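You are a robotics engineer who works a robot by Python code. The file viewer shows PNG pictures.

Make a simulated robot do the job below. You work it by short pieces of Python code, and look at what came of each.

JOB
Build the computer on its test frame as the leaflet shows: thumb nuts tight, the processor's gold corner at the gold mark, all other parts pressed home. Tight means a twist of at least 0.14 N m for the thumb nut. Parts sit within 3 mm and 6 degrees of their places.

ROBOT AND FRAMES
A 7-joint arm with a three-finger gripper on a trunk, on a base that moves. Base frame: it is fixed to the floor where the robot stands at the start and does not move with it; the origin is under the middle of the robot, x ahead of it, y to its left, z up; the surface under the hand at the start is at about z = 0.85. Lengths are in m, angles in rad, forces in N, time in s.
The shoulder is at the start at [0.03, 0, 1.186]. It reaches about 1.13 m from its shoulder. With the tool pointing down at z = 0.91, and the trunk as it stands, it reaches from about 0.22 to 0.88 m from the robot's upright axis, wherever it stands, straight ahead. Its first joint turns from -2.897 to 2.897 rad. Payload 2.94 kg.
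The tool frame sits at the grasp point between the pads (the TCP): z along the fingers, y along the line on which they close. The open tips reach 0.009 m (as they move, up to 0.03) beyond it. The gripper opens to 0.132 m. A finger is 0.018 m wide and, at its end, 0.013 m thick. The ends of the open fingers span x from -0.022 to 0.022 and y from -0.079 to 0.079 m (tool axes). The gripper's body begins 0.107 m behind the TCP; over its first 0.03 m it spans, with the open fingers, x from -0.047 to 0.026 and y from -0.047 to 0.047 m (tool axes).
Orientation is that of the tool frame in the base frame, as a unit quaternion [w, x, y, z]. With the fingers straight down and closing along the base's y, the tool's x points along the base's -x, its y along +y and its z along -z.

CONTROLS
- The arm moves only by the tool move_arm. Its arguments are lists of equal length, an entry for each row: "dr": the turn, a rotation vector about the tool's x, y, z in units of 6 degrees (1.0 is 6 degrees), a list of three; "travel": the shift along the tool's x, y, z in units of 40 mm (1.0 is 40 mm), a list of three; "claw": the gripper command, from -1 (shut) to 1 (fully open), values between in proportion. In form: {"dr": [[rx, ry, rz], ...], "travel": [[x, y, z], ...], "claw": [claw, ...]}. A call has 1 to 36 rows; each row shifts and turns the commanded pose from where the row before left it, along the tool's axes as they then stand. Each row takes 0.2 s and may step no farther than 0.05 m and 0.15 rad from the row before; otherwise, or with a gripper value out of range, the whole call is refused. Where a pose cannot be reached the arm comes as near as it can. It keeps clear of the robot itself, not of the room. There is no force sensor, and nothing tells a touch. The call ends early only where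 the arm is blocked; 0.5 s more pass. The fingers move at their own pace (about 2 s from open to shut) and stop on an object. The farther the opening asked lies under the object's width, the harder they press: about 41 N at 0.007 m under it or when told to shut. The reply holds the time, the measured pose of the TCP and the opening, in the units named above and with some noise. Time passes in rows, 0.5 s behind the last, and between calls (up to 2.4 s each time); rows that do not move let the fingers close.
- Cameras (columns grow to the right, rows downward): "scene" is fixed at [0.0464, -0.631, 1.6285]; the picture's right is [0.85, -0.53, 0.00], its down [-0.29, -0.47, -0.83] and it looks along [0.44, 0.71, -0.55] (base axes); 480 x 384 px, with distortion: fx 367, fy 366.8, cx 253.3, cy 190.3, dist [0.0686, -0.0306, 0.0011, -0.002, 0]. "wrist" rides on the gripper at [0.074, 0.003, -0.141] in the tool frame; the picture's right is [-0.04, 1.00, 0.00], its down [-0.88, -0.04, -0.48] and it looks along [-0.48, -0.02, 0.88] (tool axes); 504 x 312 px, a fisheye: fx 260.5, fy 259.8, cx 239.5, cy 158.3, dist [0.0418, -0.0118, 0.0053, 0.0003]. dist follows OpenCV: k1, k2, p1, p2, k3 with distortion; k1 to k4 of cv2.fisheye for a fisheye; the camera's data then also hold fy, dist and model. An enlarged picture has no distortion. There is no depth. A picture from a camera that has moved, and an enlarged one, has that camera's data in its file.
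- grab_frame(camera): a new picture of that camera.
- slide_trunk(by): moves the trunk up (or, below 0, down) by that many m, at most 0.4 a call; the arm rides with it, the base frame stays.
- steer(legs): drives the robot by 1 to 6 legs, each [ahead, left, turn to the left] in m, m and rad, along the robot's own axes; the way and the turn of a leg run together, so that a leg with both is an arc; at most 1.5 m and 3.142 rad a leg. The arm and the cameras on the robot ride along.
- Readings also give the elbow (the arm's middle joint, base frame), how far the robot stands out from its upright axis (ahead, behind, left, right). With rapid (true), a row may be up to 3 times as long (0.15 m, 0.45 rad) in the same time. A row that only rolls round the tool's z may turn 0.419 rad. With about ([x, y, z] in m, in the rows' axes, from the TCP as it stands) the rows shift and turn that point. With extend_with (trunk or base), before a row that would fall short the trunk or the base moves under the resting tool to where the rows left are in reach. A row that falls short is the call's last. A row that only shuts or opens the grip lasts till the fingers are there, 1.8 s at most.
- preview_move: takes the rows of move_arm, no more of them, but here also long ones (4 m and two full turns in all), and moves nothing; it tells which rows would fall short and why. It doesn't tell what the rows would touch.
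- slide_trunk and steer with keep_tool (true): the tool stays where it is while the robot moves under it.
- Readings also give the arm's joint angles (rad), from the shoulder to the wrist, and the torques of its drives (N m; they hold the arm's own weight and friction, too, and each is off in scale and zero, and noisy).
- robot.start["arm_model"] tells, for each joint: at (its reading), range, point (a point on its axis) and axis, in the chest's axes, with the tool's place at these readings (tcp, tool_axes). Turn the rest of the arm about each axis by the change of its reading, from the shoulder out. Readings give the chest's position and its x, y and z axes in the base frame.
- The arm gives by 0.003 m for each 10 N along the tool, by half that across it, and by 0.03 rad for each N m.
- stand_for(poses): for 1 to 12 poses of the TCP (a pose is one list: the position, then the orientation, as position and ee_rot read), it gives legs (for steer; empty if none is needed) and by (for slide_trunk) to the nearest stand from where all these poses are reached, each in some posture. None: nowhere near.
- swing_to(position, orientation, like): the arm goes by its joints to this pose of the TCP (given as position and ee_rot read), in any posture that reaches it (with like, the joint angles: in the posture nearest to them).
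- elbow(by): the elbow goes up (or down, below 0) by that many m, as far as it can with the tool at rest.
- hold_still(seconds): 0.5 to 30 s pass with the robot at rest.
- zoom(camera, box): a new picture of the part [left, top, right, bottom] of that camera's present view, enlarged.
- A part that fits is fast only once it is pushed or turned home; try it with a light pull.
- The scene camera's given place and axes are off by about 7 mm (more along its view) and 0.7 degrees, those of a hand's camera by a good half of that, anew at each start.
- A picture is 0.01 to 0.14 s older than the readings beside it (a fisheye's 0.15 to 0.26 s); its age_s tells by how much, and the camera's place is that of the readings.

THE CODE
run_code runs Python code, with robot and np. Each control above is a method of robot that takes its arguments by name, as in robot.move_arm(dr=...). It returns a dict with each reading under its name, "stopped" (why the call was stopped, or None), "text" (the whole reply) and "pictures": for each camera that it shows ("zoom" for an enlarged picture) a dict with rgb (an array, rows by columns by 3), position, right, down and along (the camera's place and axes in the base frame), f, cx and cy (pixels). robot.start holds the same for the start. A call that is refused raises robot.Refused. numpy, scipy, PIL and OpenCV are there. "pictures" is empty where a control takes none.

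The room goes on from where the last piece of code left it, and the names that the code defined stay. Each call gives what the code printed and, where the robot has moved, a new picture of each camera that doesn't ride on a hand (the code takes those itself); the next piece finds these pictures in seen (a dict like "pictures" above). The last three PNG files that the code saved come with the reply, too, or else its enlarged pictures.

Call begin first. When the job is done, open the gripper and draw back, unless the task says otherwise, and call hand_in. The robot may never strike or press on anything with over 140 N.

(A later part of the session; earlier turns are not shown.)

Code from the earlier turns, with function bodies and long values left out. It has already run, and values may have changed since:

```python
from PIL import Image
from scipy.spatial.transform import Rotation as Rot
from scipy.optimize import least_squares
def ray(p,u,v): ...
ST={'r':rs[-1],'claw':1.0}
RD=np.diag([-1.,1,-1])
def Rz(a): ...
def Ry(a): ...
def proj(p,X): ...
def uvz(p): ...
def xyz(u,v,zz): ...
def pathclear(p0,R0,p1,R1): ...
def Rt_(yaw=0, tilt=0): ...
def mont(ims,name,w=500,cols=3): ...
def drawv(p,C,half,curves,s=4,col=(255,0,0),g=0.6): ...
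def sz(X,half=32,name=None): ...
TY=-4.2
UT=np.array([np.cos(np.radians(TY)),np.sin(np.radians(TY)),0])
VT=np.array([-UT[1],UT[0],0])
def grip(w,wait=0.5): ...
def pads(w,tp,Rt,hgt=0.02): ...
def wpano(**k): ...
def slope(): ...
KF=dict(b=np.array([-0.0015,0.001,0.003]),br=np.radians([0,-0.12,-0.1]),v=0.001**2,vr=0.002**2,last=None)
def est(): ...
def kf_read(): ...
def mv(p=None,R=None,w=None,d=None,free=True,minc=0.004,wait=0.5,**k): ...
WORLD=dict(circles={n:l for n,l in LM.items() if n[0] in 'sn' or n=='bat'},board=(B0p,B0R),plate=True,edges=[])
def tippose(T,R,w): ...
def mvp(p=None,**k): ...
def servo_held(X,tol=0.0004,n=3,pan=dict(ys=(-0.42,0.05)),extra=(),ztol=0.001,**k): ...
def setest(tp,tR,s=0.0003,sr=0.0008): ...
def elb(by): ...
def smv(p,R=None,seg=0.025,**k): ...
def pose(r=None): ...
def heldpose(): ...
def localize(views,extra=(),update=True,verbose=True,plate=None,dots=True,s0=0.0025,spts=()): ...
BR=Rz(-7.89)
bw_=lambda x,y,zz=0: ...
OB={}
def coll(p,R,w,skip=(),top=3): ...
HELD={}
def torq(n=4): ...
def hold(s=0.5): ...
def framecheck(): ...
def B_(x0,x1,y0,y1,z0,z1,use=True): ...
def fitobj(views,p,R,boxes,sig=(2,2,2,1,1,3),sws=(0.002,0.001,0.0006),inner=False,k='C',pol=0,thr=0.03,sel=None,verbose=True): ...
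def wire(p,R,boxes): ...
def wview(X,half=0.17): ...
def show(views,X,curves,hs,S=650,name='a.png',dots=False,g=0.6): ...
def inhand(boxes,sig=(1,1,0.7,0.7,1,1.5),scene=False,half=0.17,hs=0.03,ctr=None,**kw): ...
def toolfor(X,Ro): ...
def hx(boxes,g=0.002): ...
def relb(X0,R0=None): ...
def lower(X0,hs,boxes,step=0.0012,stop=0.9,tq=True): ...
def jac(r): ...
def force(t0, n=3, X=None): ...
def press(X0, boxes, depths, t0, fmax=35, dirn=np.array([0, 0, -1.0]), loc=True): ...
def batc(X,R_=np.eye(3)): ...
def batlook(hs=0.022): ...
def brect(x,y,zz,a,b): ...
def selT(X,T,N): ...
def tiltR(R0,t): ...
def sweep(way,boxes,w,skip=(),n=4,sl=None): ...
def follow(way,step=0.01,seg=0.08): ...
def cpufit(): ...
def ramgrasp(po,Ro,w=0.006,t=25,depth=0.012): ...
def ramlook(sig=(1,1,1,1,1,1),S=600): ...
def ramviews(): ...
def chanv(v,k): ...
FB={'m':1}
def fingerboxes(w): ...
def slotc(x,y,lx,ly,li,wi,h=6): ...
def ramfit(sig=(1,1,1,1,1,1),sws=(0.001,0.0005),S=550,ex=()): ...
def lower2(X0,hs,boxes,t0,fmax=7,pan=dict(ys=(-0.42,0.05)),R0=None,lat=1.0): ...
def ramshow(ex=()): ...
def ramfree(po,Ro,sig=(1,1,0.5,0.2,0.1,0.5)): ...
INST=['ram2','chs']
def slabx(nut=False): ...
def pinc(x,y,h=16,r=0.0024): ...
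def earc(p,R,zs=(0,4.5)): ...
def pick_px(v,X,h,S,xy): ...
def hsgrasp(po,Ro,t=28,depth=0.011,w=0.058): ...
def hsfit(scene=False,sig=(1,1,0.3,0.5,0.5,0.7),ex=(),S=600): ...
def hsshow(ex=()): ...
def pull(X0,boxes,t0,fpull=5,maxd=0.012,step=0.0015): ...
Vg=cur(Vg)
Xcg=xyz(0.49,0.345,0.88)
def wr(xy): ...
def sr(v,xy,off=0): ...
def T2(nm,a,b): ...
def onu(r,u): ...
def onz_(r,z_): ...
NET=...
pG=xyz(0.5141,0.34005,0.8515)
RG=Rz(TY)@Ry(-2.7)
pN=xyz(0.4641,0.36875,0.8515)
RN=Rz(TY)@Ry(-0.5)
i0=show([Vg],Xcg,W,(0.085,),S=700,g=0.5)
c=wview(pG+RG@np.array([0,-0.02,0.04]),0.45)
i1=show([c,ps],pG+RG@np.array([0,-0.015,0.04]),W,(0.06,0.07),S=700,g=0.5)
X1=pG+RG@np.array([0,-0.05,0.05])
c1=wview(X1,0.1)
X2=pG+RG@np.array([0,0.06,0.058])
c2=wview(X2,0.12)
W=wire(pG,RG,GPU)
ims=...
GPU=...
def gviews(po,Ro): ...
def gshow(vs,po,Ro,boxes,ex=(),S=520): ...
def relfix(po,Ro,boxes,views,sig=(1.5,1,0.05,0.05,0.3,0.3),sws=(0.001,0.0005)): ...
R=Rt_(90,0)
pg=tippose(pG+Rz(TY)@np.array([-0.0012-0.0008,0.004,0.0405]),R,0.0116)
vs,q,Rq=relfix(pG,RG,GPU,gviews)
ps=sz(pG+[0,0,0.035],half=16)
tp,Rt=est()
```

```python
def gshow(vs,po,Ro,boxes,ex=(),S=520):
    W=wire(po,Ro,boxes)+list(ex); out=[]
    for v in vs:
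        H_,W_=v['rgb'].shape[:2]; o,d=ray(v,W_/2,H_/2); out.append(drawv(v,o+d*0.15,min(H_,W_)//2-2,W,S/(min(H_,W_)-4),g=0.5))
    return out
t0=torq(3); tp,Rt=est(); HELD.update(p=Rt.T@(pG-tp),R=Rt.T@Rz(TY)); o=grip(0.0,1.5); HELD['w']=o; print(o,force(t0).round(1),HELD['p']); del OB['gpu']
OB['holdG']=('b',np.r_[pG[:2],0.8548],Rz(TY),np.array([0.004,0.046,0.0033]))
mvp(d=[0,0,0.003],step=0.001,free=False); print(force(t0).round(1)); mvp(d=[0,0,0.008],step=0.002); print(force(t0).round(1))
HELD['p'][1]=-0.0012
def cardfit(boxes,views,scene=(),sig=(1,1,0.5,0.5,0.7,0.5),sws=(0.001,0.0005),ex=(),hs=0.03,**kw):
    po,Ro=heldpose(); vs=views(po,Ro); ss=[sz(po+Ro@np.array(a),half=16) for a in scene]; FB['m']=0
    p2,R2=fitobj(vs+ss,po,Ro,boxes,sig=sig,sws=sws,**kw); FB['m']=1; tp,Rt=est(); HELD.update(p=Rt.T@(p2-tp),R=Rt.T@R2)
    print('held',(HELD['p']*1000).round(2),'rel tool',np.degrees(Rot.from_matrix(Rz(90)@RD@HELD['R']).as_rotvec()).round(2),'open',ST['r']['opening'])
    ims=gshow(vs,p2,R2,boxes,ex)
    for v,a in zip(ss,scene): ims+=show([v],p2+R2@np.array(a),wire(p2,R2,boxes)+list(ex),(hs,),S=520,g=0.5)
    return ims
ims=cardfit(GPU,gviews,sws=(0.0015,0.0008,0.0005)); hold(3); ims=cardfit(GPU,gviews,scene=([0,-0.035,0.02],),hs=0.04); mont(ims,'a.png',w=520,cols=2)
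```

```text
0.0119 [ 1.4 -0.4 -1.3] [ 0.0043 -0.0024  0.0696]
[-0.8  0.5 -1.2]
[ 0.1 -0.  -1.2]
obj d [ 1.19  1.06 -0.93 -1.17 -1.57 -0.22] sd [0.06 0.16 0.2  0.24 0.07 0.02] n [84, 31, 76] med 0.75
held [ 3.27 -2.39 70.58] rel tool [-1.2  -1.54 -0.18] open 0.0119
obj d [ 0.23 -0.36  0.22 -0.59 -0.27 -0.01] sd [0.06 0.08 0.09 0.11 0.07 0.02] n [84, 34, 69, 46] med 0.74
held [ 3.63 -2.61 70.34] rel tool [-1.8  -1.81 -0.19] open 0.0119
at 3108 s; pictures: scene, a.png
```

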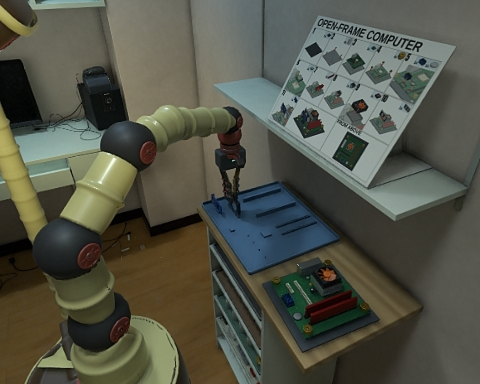

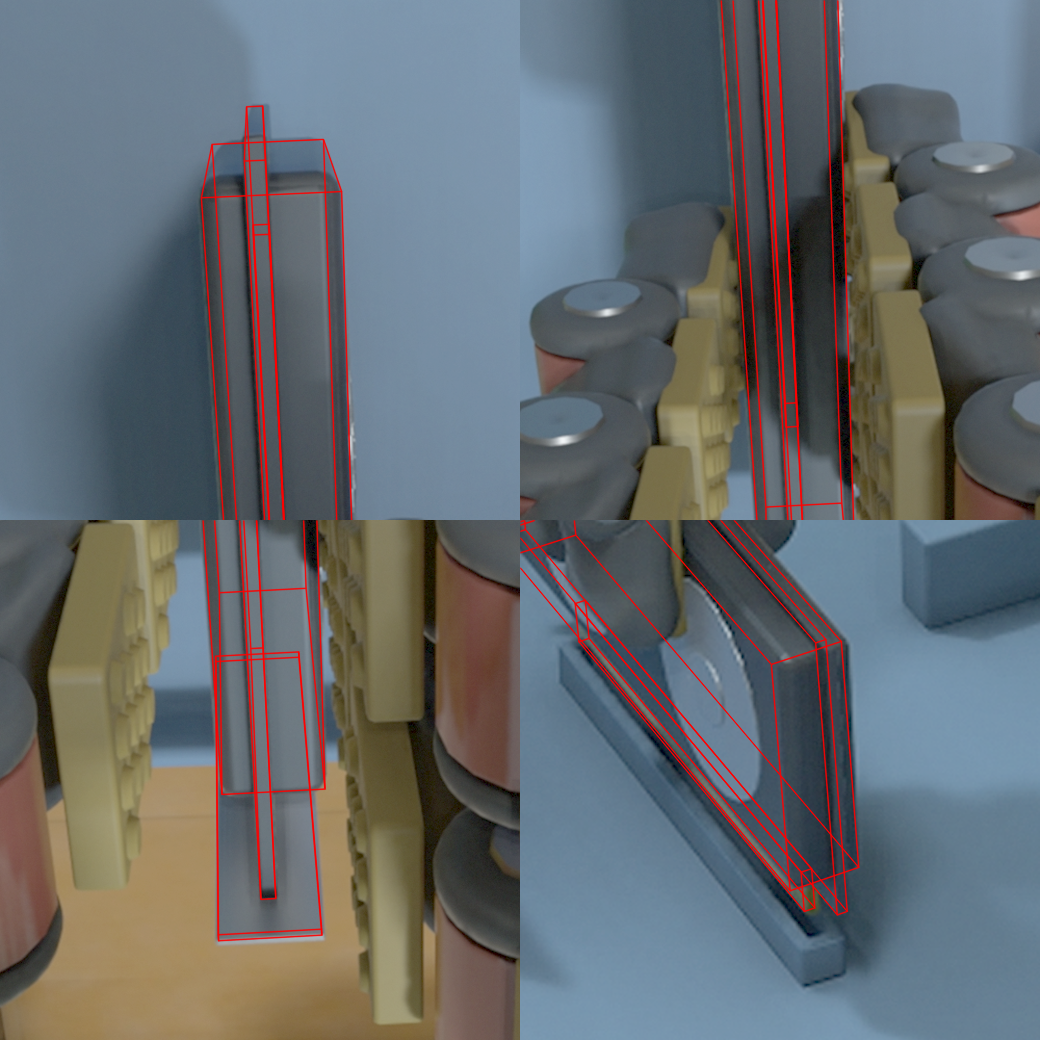

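```python
HELD.update(p=np.array([0.0043,-0.0012,0.0696]),R=(Rz(90)@RD).T)
po,Ro=heldpose(); XG=bw_(-34,20,0)
way=[(po+[0,0,0.02]-VT*0.005,Rz(TY)),(xyz(0.508,0.20,0.915),Rz(TY)),(bw_(-36,90,45),BR),(XG+[0,0,0.042],BR),(XG+[0,0,0.018],BR),(XG+[0,0,0.0005],BR)]
sweep(way,GPU,0.012,skip=('pl','board'))
follow(way[:4],step=0.012,seg=0.12)
if slope()>20: elb(-0.03)
KF['v']=0.002**2; KF['vr']=0.003**2; V=servo_held(way[3][0],extra=hx(GPU[:3]),n=2,pan={},tol=0.001,ztol=0.003)
follow(way[4:5],step=0.005); V=servo_held(way[4][0],extra=hx(GPU[:3]),n=1,pan={})
po,Ro=heldpose(); Xa=po+Ro@np.array([0,-0.052,0.035]); Xb_=po+Ro@np.array([0,0.066,0.055]); c1=wview(Xa,0.11); c2=wview(Xb_,0.11); Xc_=po+Ro@np.array([0,-0.05,0.03]); s1=sz(Xc_,half=16); Xd=po+Ro@np.array([0,0.06,0.035]); s2=sz(Xd,half=16)
W=wire(po,Ro,GPU); CL=[(c1,Xa,0.016),(c2,Xb_,0.016),(s1,Xc_,0.028),(s2,Xd,0.03)]
ims=[show([v],X,[],(h,),S=700,g=0.5)[0] for v,X,h in CL]; mont(ims,'b.png',w=700,cols=2)
ims=[show([v],X,W,(h,),S=700,g=0.5)[0] for v,X,h in CL]; mont(ims,'a.png',w=700,cols=2)
```

```text
fingers (20.9, 'net') part (9.5, 'holdG') shelf 9
fingers (28.7, 'net') part (26.4, 'holdG') shelf 9
fingers (52.4, 'io') part (26.4, 'io') shelf 9
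fingers (33.0, 'fan') part (14.1, 'ram1') shelf 9
fingers (19.4, 'fan') part (6.5, 'ram1') shelf 9
fingers (14.6, 'fan') part (6.5, 'ram1') shelf 9
slope 15.8 clear 0.0257 dev [ 0.2 -0.9  0.7]
slope 14.9 clear 0.033 dev [-1.3 -1.7  0.2]
!! reading off by [-3.8 -1.5 -4.9]
slope 16.2 clear 0.0308 dev [-3.5  0.2 -1.3]
slope 16.8 clear 0.0311 dev [-0.4  1.  -5. ]
loc d [-0.45  0.76 -0.31  1.73  0.44 -1.15] sd [0.1  0.15 0.12] pts 16 edges 82 med 0.2 vs read [-0.3  0.5  1.1]
   err [ 0.72 -1.67  3.88]
loc d [-0.3  -0.1  -0.04  0.13  0.09 -0.71] sd [0.09 0.11 0.1 ] pts 17 edges 83 med 0.17 vs read [2.  0.8 1. ]
   err [ 0.7  -0.04  0.76]
slope 19.1 clear 0.0295 dev [ 0.  -0.4 -0.4]
loc d [ 0.21  1.11  0.75  1.07 -0.15 -0.84] sd [0.07 0.09 0.09] pts 16 edges 74 med 0.23 vs read [0.2 1.4 1. ]
   err [-0.23 -1.11 -0.64]
at 3124 s; pictures: scene, b.png, a.png
```

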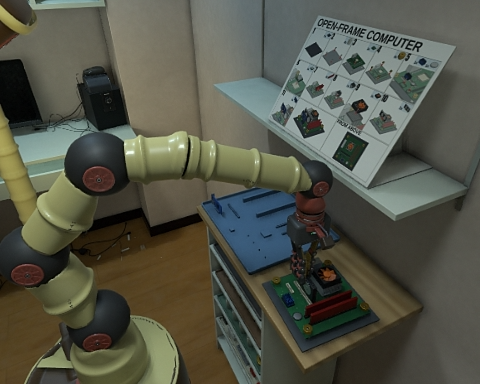

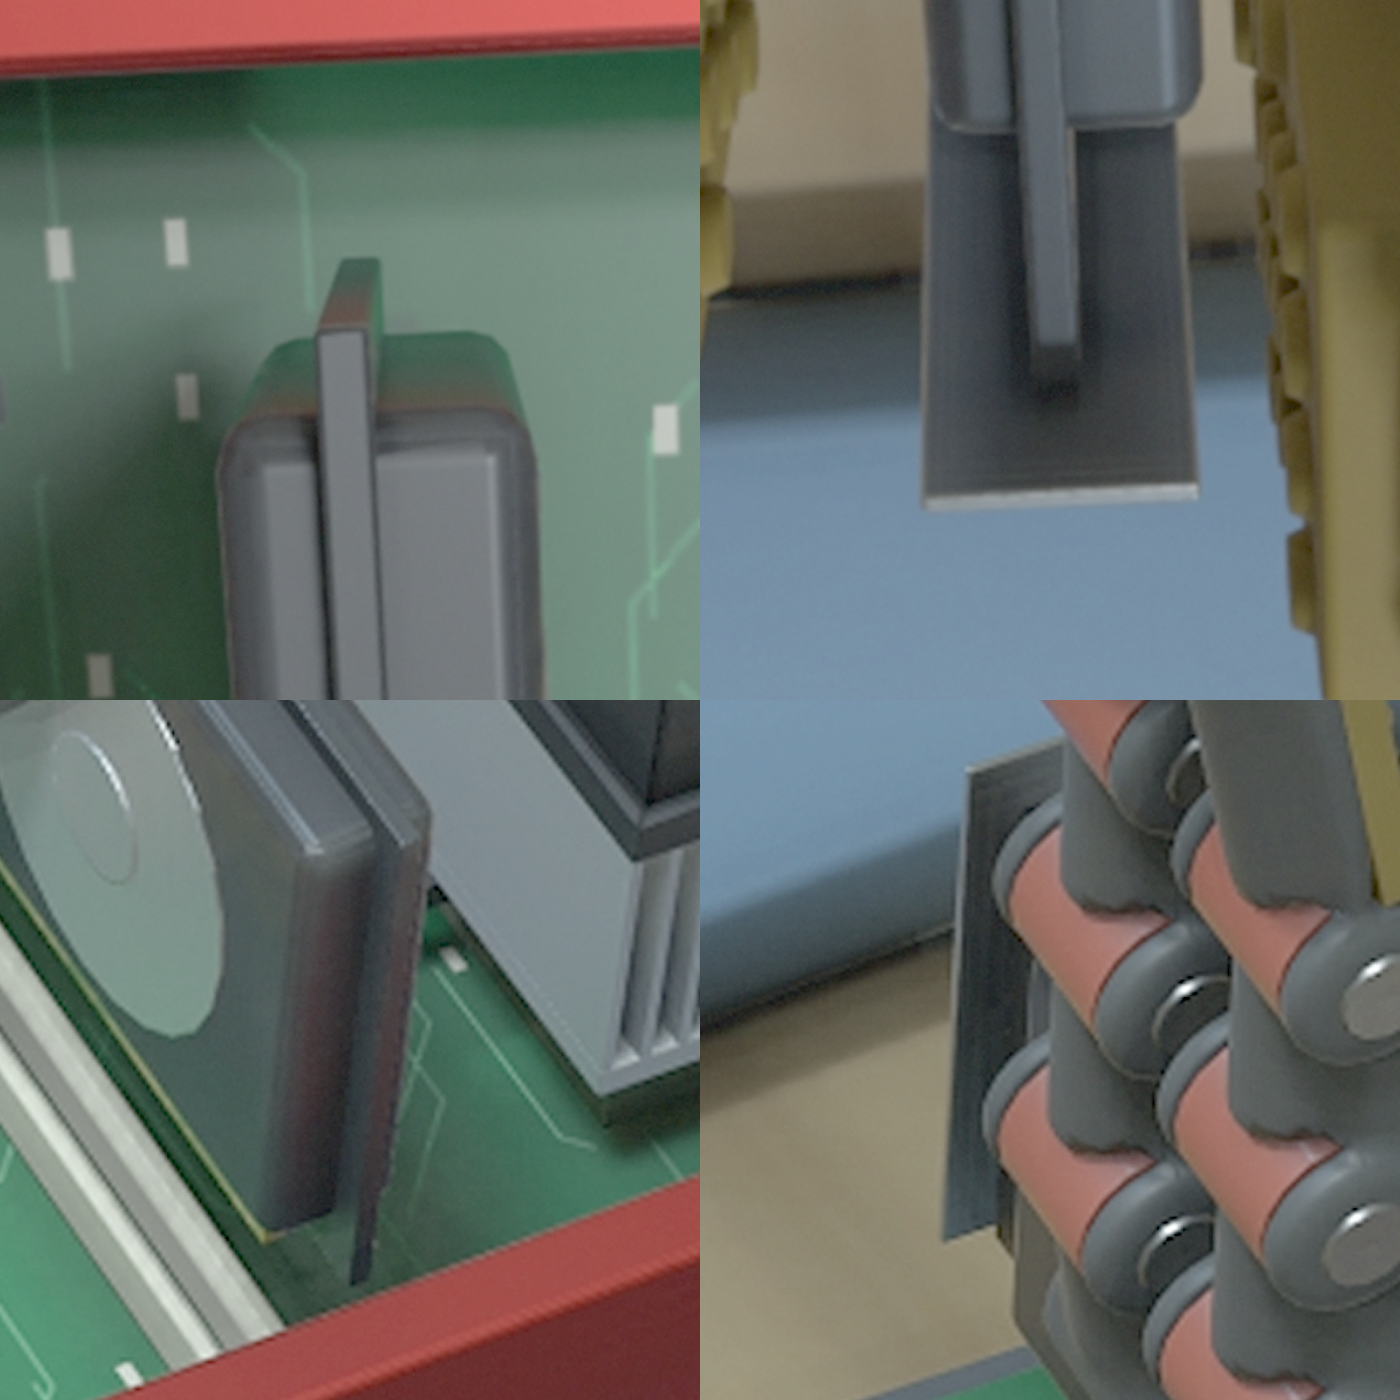

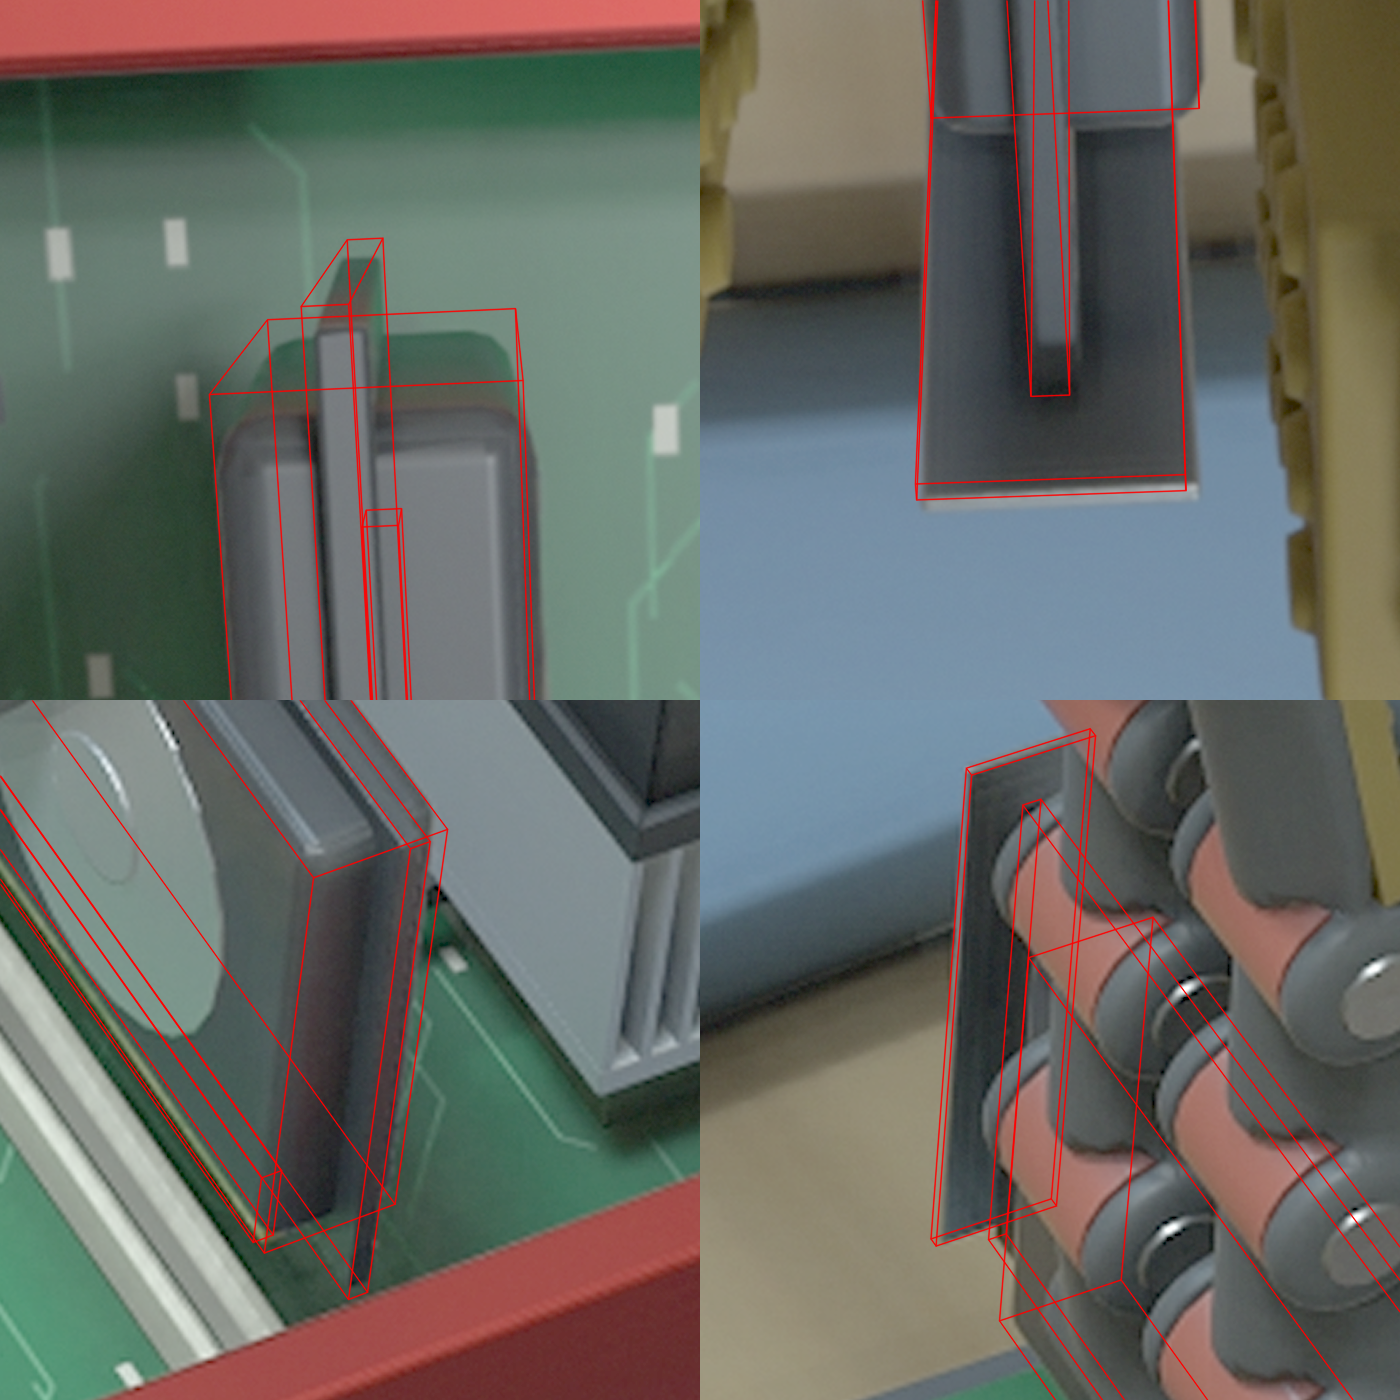

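```python
def ptfit(obs,po,Ro,sig=(2,2,1.5,1.5,1.5,1),free=()):
    # obs: (panel, (x,y) in the 700 px panel, model point in mm or function of the free numbers, weight)
    nf=len(free); un=lambda x:(po+Ro@x[:3]*1e-3,Ro@Rot.from_rotvec(np.radians(x[3:6])).as_matrix())
    def fun(x):
        p_,R_=un(x); r=[]
        for i,xy,m,w in obs:
            v,X,h=CL[i]; M=np.array(m(x[6:]) if callable(m) else m)*1e-3; Xw=p_+R_@M; s=v['f']/np.linalg.norm(Xw-v['position'])*1e-3
            r.append((proj(v,Xw)[0]-pick_px(v,X,h,700,np.array(xy)%700))/s/w)
        return np.r_[np.concatenate(r),x[:6]/np.array(sig),x[6:]/np.array(free)]
    so=least_squares(fun,np.zeros(6+nf)); print('d',so.x.round(2),'sd',np.sqrt(np.diag(np.linalg.inv(so.jac.T@so.jac))).round(2),'res',so.fun[:2*len(obs)].round(1)); return un(so.x)+(so.x[6:],)
obs=[(0,(343,331),lambda f:(0,-55+f[0],58),0.1),(0,(361,259),lambda f:(0,-55+f[0],7.5+f[1]),0.1),(1,(1061,497),lambda f:(0,66.75,63+f[2]),0.15),
     (2,(408,843),lambda f:(0,-55+f[0],58),0.35),(2,(358,1284),lambda f:(0,-55+f[0],7.5+f[1]),0.3),(2,(266,1242),(-0.9,-42.3,0),0.5),(3,(969,770),lambda f:(-5.8,66.75,63+f[2]),0.3),(3,(945,1240),lambda f:(-5.8,66.75,8.5+f[3]),0.3)]
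p2,R2,fr=ptfit(obs,po,Ro,free=(0.6,0.6,0.6,0.6)); tp,Rt=est(); HELD.update(p=Rt.T@(p2-tp),R=Rt.T@R2); print(HELD['p']*1000,np.degrees(Rot.from_matrix(Rz(90)@RD@HELD['R']).as_rotvec()).round(2),relb(XG))
GPU=[B_(-7.0,4.6,-52+fr[0],53.3,12.5,54.5),B_(-0.85,0.85,-55+fr[0],66,7.5+fr[1],58),B_(-5.8,5.8,66.3,67.2,8.5+fr[3],63+fr[2]),B_(-0.9,0.9,-42.3,42.3,0,7.5,False)]
p,R=toolfor(XG+[0,0,0.009],BR); mv(p,R,step=0.003); V=servo_held(XG+[0,0,0.008],extra=hx(GPU[:3]),n=3,tol=0.0004,ztol=0.001,pan={}); print(relb(XG)); t0=torq(4)
def cardshow(boxes,pts,ex=(),pose_=None):
    po,Ro=pose_ or heldpose(); W=wire(po,Ro,boxes)+list(ex); ims=[]
    for kind,a,h in pts:
        X=po+Ro@np.array(a); v=wview(X,0.13) if kind=='w' else sz(X,half=16); ims+=show([v],X,W,(h,),S=600,g=0.5)
    mont(ims,'a.png',w=600,cols=3)
GP=[('w',[0,-0.052,0.02],0.018),('s',[0,-0.035,0.008],0.025),('s',[0,0.03,0.008],0.03)]
cardshow(GPU[1:],GP,slotc(-34,20,7.7,91,2.3,85.5,5.8))
```

```text
d [ 0.59 -0.17  0.17  0.03 -1.05 -0.19  1.02  0.08  0.56  0.04] sd [0.12 0.29 0.34 0.12 0.13 0.07 0.3  0.41 0.35 0.43] res [ 0.3 -0.5 -0.7 -0.1 -0.8 -0.6 -0.3 -1.1 -0.8  0.  -1.2 -0.2 -0.8 -0.5 -1.2 -0. ]
[ 4.4689 -1.7949 69.435 ] [ 0.03 -1.05 -0.19] (array([ 0.69,  0.99, 18.8 ]), array([ 0.12, -1.05, -0.21]))
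loc d [ 0.85  0.52  0.09 -0.88 -2.36 -2.51] sd [0.07 0.08 0.09] pts 15 edges 67 med 0.21 vs read [1.2 1.3 0.6]
   err [-1.   -0.27 -0.98]
loc d [ 0.39  0.03  0.11 -0.36 -0.33 -0.46] sd [0.07 0.08 0.1 ] pts 14 edges 67 med 0.27 vs read [ 0.2 -0.3  1.4]
   err [-0.62 -0.07 -0.12]
loc d [ 0.52  0.09  0.08 -0.25 -0.02 -0.04] sd [0.07 0.08 0.09] pts 14 edges 67 med 0.23 vs read [ 0.2 -0.3  1.4]
   err [-0.61 -0.08 -0.1 ]
(array([0.6 , 0.18, 8.1 ]), array([-0.09, -0.25, -0.17]))
at 3130 s; pictures: scene, a.png
```

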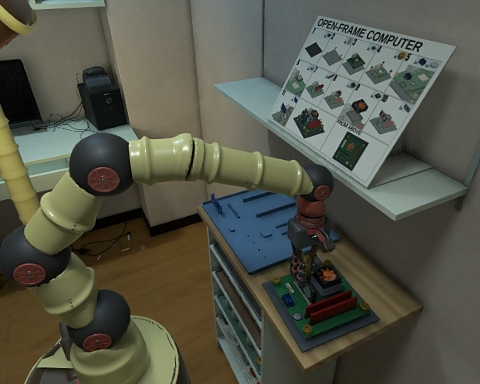

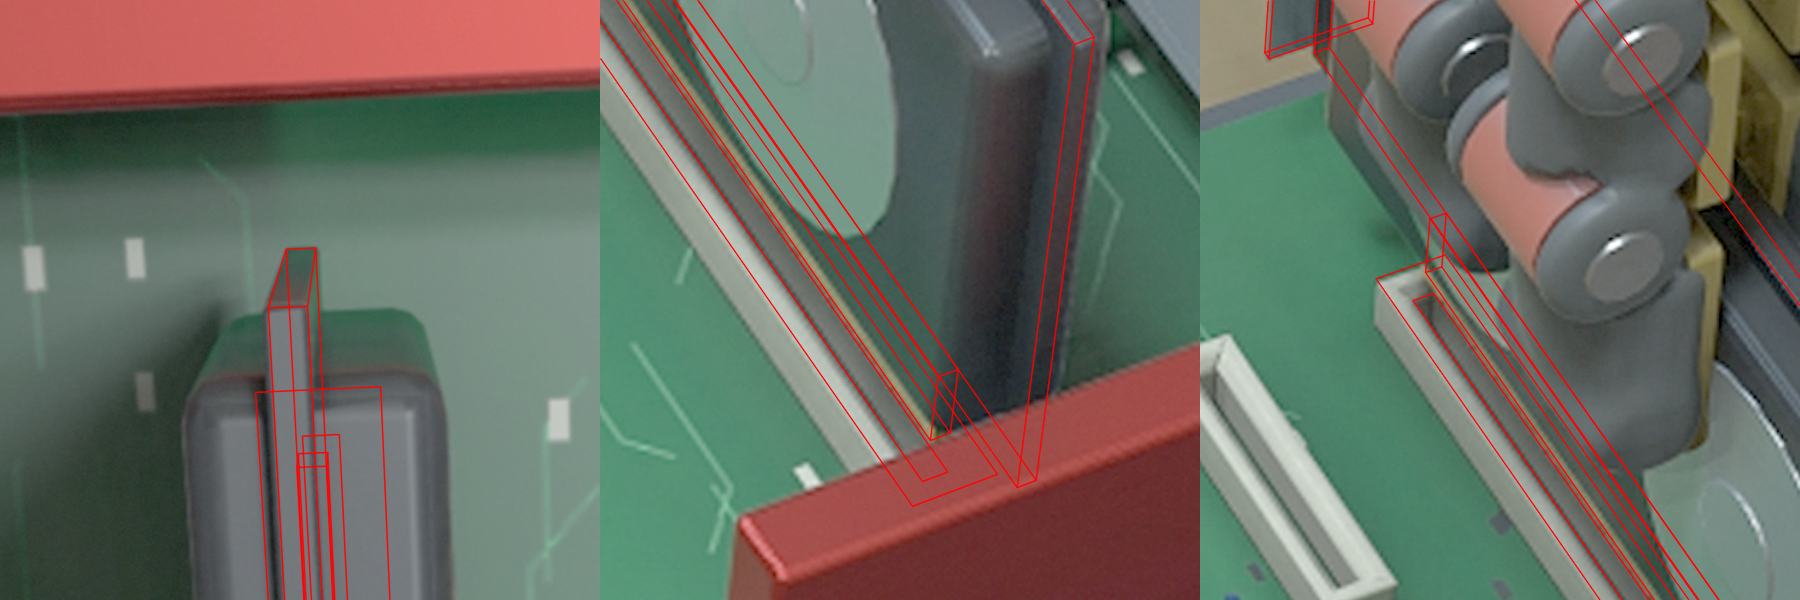

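```python
ok=lower2(XG,[0.0068,0.0055,0.004,0.0025,0.001,0.0],GPU[:3],t0,pan={},lat=0.5,fmax=6)
cardshow(GPU[1:],GP)
```

```text
err [ 0.16  0.42 -0.42]
h 6.8 [-0.09 -0.42  7.22] [-0.11 -0.25 -0.17] [-0.1  0.3 -0.4] 0.0119
   err [-0.15 -0.5   0.43]
h 5.5 [0.08 0.53 5.07] [-0.09 -0.25 -0.16] [-0.   0.2 -0.4] 0.0119
   err [ 0.22 -0.25 -0.23]
h 4.0 [-0.25  0.22  4.23] [-0.1  -0.25 -0.17] [0.  0.2 0.2] 0.0119
   err [-0.09 -0.32  0.65]
h 2.5 [0.04 0.33 1.85] [-0.05 -0.17 -0.17] [ 2.5 -0.3 -0. ] 0.0119
   err [-0.1  -0.31 -0.88]
h 1.0 [0.05 0.32 1.87] [-0.03 -0.14 -0.17] [ 2.5 -0.5  0.6] 0.0119
   err [-0.3  -0.11  0.28]
h 0.0 [ 0.28  0.15 -0.28] [-0.05 -0.14 -0.17] [ 3.5  0.5 -0.2] 0.0119
at 3143 s; pictures: scene, a.png
```

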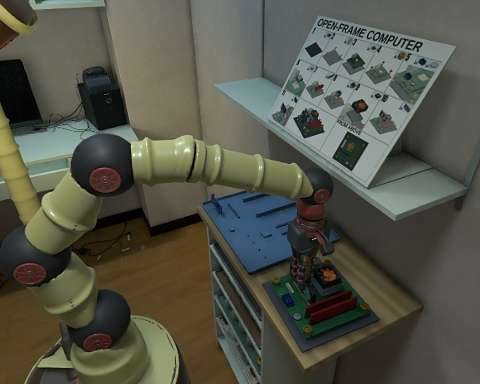

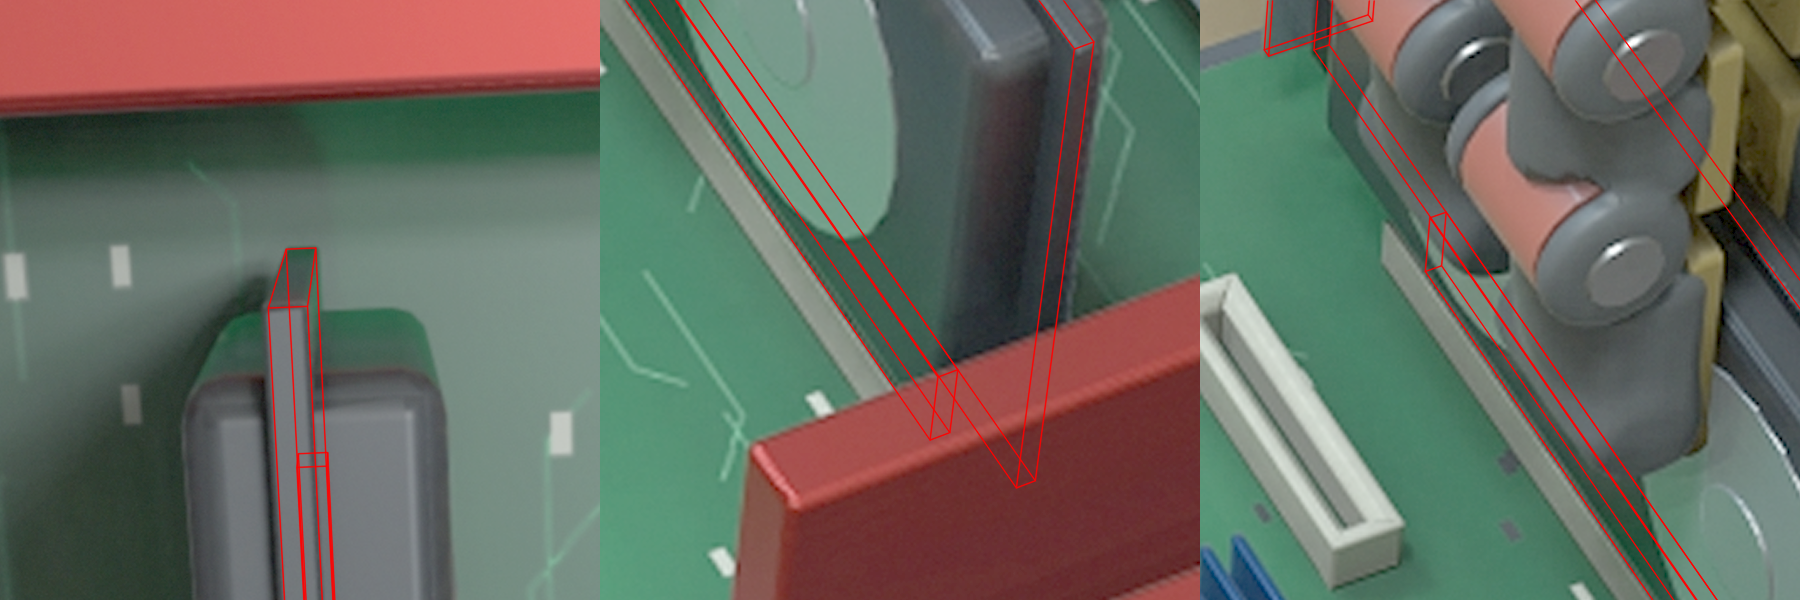

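```python
def homeit(X0,boxes,t0,depths=(0.002,0.004,0.007,0.009),fmax=18,fpull=2.5):
    dn=press(X0,boxes,depths,t0,fmax=fmax); mvp(d=[0,0,dn-0.001],step=0.002,free=False); done=-0.001
    for i in range(7):
        press(X0,boxes,[0.0008],t0,dirn=np.array([0,0,1.]),fmax=99); done+=0.0008; F=force(t0,3); lag=(np.mean([hold()['position'][2] for _ in range(3)])-est()[0][2])*1000; print('   F',F.round(1),'reading-aim',round(lag,1))
        if F[2]<-fpull: break
    dn=press(X0,boxes,[done+0.003,done+0.006],t0,fmax=15); mvp(d=[0,0,dn-done],step=0.002,free=False); print(force(t0).round(1))
homeit(XG,GPU[:3],t0)
cardshow(GPU[1:],GP,pose_=(XG,BR))
```

```text
d 2.0 F [2.3 0.6 2.4] [ 0.27  0.16 -0.32] 0.0119
d 4.0 F [0.5 0.6 8.2] [ 0.27  0.16 -0.33] 0.0119
!! reading off by [-2.   0.2  6.2]
d 7.0 F [ 1.1 -0.5 15.4] [ 0.31  0.16 -0.32] 0.0119
!! reading off by [-2.   0.2  8.2]
d 9.0 F [-0.  -0.7 19.5] [ 0.33  0.16 -0.33] 0.0119
d 0.8 F [3.9 2.7 2.3] [ 0.31  0.16 -0.32] 0.0119
   F [3.9 2.6 2. ] reading-aim -0.6
d 0.8 F [4.2 2.5 0. ] [ 0.29  0.17 -0.33] 0.0119
   F [4.  2.3 0.3] reading-aim -1.4
d 0.8 F [ 4.8  2.8 -1.6] [ 0.28  0.17 -0.32] 0.0119
   F [ 4.9  2.2 -2. ] reading-aim -2.2
d 0.8 F [ 5.2  2.4 -3.9] [ 0.27  0.18 -0.35] 0.0119
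   F [ 5.   2.7 -3.6] reading-aim -3.0
d 5.2 F [0.8 0.8 6.4] [ 0.27  0.18 -0.34] 0.0119
d 8.2 F [ 0.9  2.4 11.9] [ 0.28  0.18 -0.35] 0.0119
[ 4.3  2.5 -0.2]
at 3185 s; pictures: scene, a.png
```

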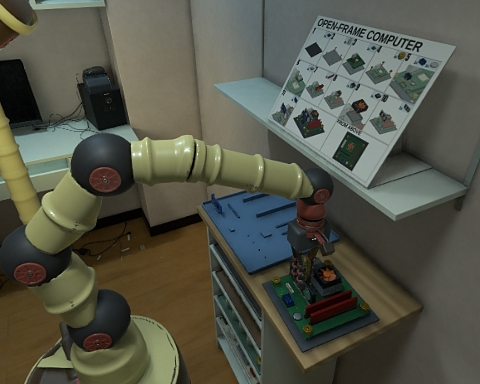

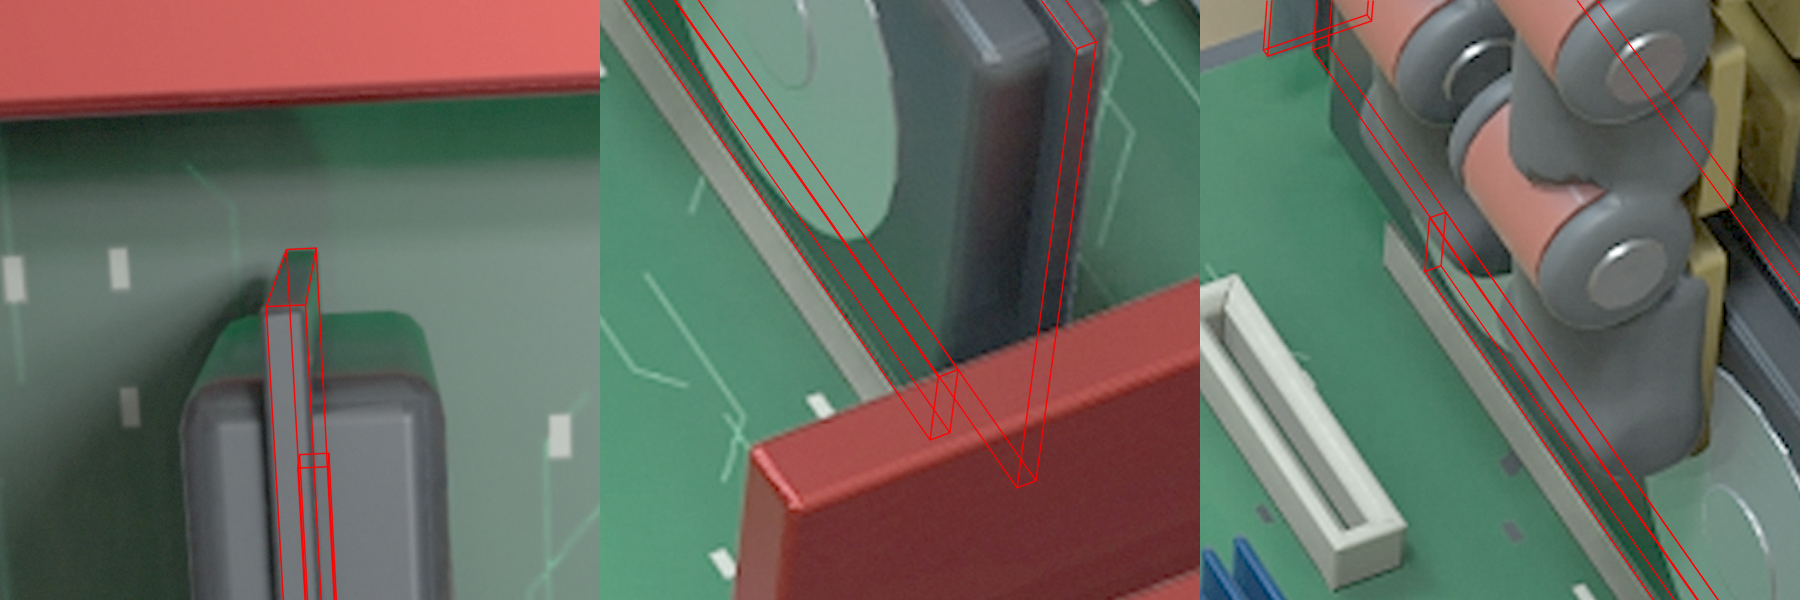

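```python
import inspect
print(est()[0], pose()[0], ST['r']['opening'], HELD)
print(list(OB.keys()), INST, list(WORLD['edges']) if hasattr(WORLD['edges'],'keys') else WORLD['edges'])
print(NET); print(pN,RN)
try: print(force(t0,3))
except Exception as e: print(e)
```

```text
[ 0.5008 -0.1352  0.9438] [ 0.4987 -0.1352  0.943 ] 0.0119 {'p': array([ 0.0045, -0.0018,  0.0694]), 'R': array([[ 0.0033, -1.    ,  0.0004],
       [-0.9998, -0.0033,  0.0183],
       [-0.0183, -0.0005, -0.9998]]), 'w': 0.0119}
['table', 'trayfloor', 'rimR', 'rimF', 'rimB', 'plate', 'board', 'io', 'caps', 'sock', 'slot1', 'slot2', 'pl', 'ps', 'chipf', 'ring', 'pinF', 'pinB', 'bat', 'net', 'tp0', 'tp1', 'tp2', 'tp3', 'nutFL', 'nutFR', 'nutBR', 'nutBL', 'chs', 'cpuped', 'cpu', 'holdB', 'ram2', 'holdA', 'ram1', 'hs', 'fan', 'holdG'] ['ram2', 'chs', 'ram1', 'hs', 'fan'] [<function rectfeat.<locals>.fn at 0x7fdecab58cc0>, <function rectfeat.<locals>.fn at 0x7fdecab58e00>, <function rectfeat.<locals>.fn at 0x7fdecab58ea0>]
[(array([ 0.    , -0.0011,  0.027 ]), array([0.0009, 0.0389, 0.019 ]), True), (array([0.    , 0.0382, 0.0302]), array([0.006 , 0.0004, 0.0217]), True), (array([-0.0037,  0.0286,  0.0235]), array([0.0027, 0.0091, 0.008 ]), True), (array([-0.0021, -0.008 ,  0.028 ]), array([0.0012, 0.008 , 0.008 ]), True), (array([0.   , 0.   , 0.004]), array([0.0009, 0.0139, 0.004 ]), False)]
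[0.4899 0.3338 0.8515] [[ 0.9973  0.0732 -0.0087]
 [-0.0732  0.9973  0.0006]
 [ 0.0087  0.      1.    ]]
[4.0734 2.3536 0.0531]
at 3187 s; pictures: scene
```

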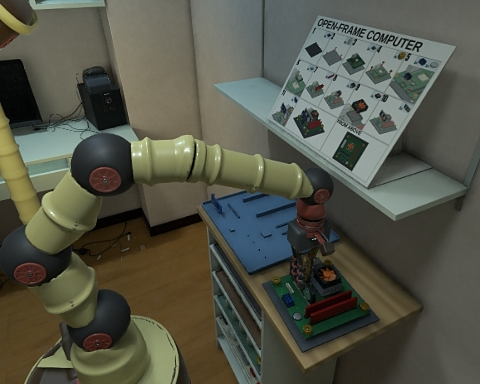

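```python
mvp(d=[0.0012,0.0006,0],free=False,step=0.001); print(force(t0,3).round(1))
print(grip(0.022)); HELD.clear()
rd=np.mean([hold()['position'] for _ in range(3)],0); print('reading-est',((rd-est()[0])*1000).round(1), force(t0,3).round(1))
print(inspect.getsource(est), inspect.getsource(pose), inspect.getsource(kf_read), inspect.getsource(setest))
print(WORLD['edges'], [ (f.__closure__ and [c.cell_contents for c in f.__closure__]) for f in WORLD['edges']])
v=wview(bw_(-35,25,55),0.3); Image.fromarray(v['rgb']).save('a.png')
```

```text
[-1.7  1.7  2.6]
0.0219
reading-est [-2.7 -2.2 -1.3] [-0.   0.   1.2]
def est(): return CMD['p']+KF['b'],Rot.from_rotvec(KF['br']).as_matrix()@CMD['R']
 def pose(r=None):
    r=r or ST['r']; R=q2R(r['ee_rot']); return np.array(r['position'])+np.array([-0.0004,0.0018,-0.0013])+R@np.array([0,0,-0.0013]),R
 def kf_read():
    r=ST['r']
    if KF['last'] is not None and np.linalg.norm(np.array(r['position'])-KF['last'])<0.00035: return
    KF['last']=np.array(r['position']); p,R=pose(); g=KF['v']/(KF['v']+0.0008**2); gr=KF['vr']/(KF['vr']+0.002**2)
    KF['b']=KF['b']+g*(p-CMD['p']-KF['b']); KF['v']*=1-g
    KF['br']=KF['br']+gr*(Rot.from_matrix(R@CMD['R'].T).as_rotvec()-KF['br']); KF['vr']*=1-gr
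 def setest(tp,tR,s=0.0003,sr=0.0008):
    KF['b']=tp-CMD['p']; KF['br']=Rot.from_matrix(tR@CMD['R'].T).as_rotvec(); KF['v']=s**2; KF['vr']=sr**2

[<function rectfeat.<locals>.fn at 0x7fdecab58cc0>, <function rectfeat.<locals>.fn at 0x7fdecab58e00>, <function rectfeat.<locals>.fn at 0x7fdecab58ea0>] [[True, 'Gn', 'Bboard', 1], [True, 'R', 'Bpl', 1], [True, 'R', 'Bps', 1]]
at 3194 s; pictures: scene, a.png
```

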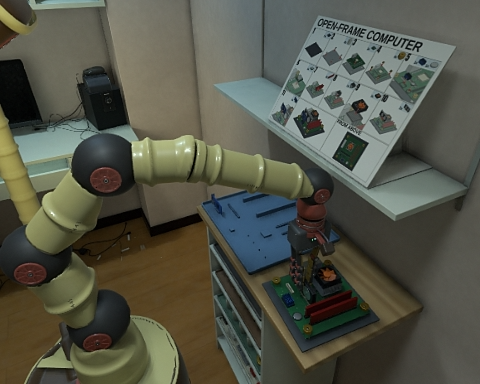

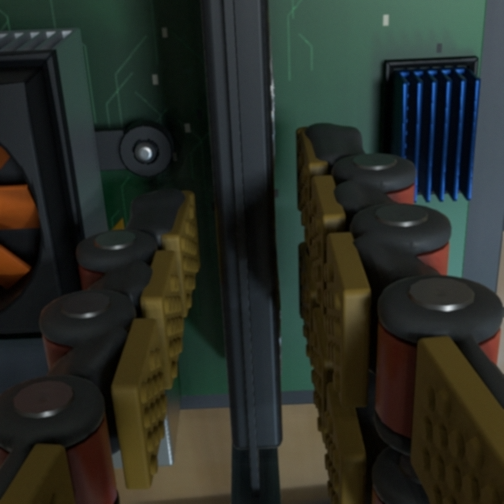

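```python
rd=np.mean([ (hold(),pose()[0])[1] for _ in range(3)],0); KF['b']=KF['b']+rd-est()[0]; KF['v']=0.0015**2
mvp(d=[0,0,0.012],step=0.003); print(force(t0,2).round(1)); mvp(d=[0,0,0.028],step=0.006)
OB['gpu']=('b',bw_(-35.2,25.5,33),BR.copy(),np.array([0.0058,0.061,0.03])); INST.append('gpu')
WORLD['edges']=[f for f in WORLD['edges'] if 'Bpl' not in [c.cell_contents for c in f.__closure__ if isinstance(c.cell_contents,str)]]
print(len(WORLD['edges']))
V=wpano(); localize(V,slabx()); 
print(framecheck())
ims=[wview(bw_(-35,25,40),0.45),sz(bw_(-20,0,20),half=55)]
mont([Image.fromarray(v['rgb']) for v in ims],'a.png',w=700,cols=2)
```

```text
[0.1 0.1 1.1]
2
loc d [-0.23 -0.02  0.58 -0.21  0.66 -0.91] sd [0.09 0.1  0.09] pts 18 edges 83 med 0.25 vs read [0.5 0.6 0.6]
scene shift [-0.355 -0.468 -0.056] n 27 med 0.64
[-0.3547 -0.4679 -0.0561]
Traceback (most recent call last):
  File "code247", line 9, in <module>
    mont([Image.fromarray(v['rgb']) for v in ims],'a.png',w=700,cols=2)
    ~~~~^^^^^^^^^^^^^^^^^^^^^^^^^^^^^^^^^^^^^^^^^^^^^^^^^^^^^^^^^^^^^^^
  File "code15", line 6, in mont
    ims=[cv2.resize(i,(w,int(i.shape[0]*w/i.shape[1])),interpolation=cv2.INTER_AREA) for i in ims]
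                             ^^^^^^^
AttributeError: 'Image' object has no attribute 'shape'. Did you mean: 'save'?
at 3200 s; pictures: scene, 8714_zoom.png, 8715_zoom.png, 8716_zoom.png
```

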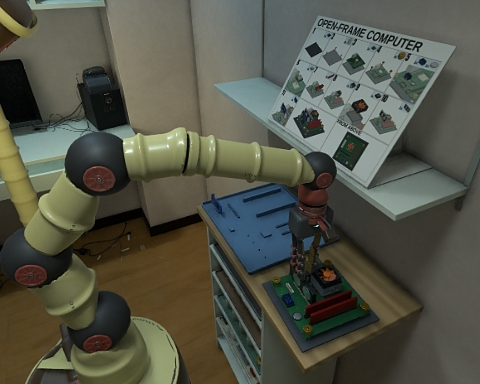

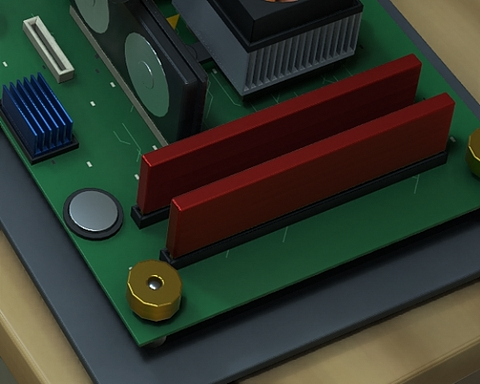

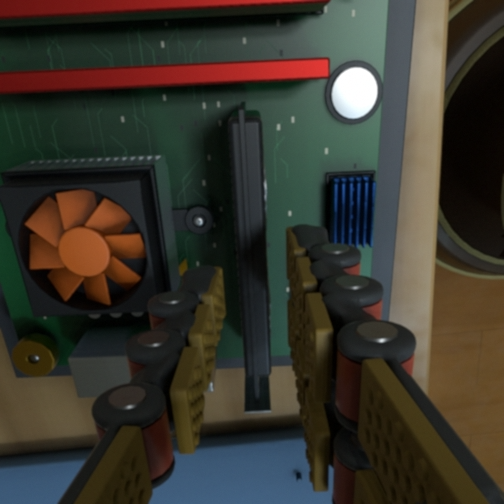

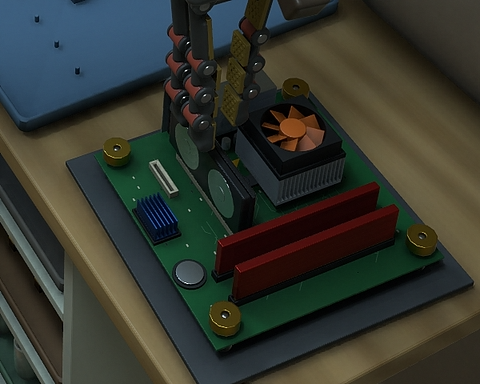

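```python
a=robot.zoom(camera='scene',box=[270,85,345,145])['pictures']['zoom']['rgb']; b=robot.zoom(camera='scene',box=[315,120,390,180])['pictures']['zoom']['rgb']; c=sz(pN+[0,0,0.025],half=20)['rgb']
mont([a,b,c],'a.png',w=700,cols=3)
```

```text
at 3200 s; pictures: none, as the robot has not moved
```

```python
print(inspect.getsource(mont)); import os; print(os.getcwd(), os.path.exists('a.png'))
print(type(a),getattr(a,'shape',None))
mont([a,b,c],'b.png',w=700,cols=3)
```

```text
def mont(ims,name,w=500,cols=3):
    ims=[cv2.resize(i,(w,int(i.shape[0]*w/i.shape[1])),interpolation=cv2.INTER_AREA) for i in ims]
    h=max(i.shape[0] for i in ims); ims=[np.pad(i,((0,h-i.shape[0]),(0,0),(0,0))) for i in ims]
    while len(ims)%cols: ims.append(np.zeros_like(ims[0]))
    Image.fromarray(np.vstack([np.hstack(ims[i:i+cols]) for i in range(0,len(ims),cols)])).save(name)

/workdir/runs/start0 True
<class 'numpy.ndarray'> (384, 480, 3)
at 3200 s; pictures: none, as the robot has not moved
```

View /workdir/runs/start0/b.png

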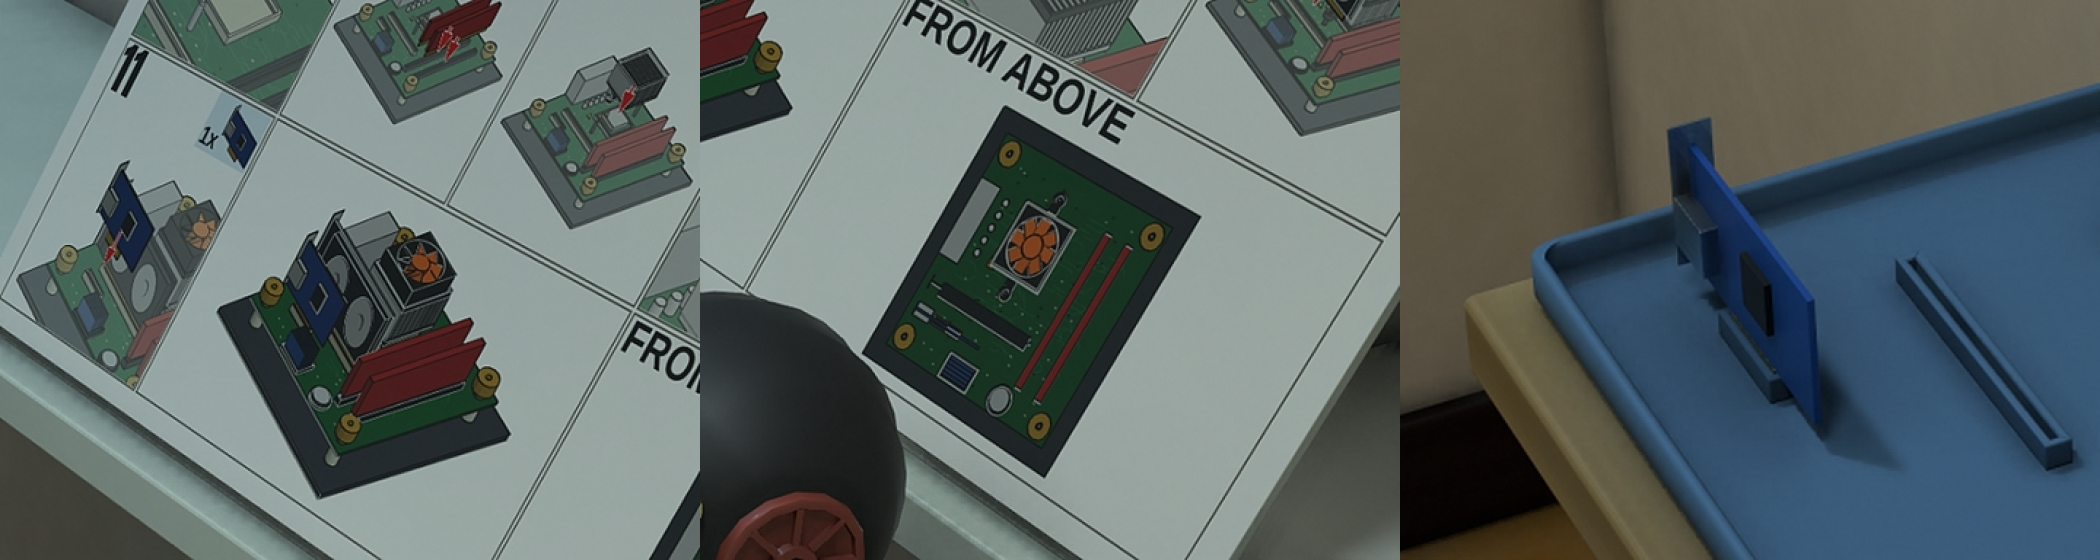

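```python
def nviews(po,Ro): return [wview(po+Ro@np.array(a),h) for a,h in(([0,-0.035,0.03],0.15),([0,-0.005,0.042],0.17),([0,0.035,0.038],0.15))]
RT=Rt_(90); wN=0.022
goal=tippose(pN+RN@np.array([0,0,0.046])+[0,0,0.022],RT,wN); print(goal,est()[0],uvz(goal))
e=est()[0]; mid=np.array([goal[0],goal[1],max(e[2],goal[2])+0.005])
print(pathclear(*est(),mid,RT), coll(goal,RT,wN))
mvp(d=[0,0,0.005]); smv(mid,RT,seg=0.1,step=0.015)
smv(goal,RT,step=0.008)
print(ST['r']['text'] if 'text' in ST['r'] else '')
vs=nviews(pN,RN); ims=gshow(vs,pN,RN,NET); mont(ims,'a.png',w=600,cols=3)
```

```text
[0.4895 0.3338 0.9495] [ 0.4999 -0.1367  0.9831] [0.4637 0.3687 0.9495]
0.026448137250718852 [(15.3, 'net'), (56.4, 'rimF'), (64.3, 'holdG')]
slope 13.9 clear 0.0698 dev [0.4 0.2 2.5]
slope 18.8 clear 0.0728 dev [2.2 1.5 1.4]
time: 3215.1
position: [0.4921, 0.3335, 0.9509]
ee_rot: [0.003, -0.682, 0.731, -0.002]
opening: 0.0219
joint angles: [-0.625, -0.065, 0.735, 1.229, -0.002, 1.232, -0.878]
joint torques: [-0.07, -22.69, -21.0, -11.14, 0.11, 0.85, -0.47]
elbow: [0.1562, 0.0906, 1.3157]
trunk travel left (down, up): [-0.007, 0.533]
robot x, y, heading: [-0.001, 0.0004, -0.003]
stands out: [0.549, 0.27, 0.391, 0.27]
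chest position: [0.0026, 0.0029, 0.9417]
chest axes: [[1.0, 0.0, -0.0034], [0.0, 1.0, -0.003], [0.0034, 0.003, 1.0]]
at 3215 s; pictures: scene, a.png
```

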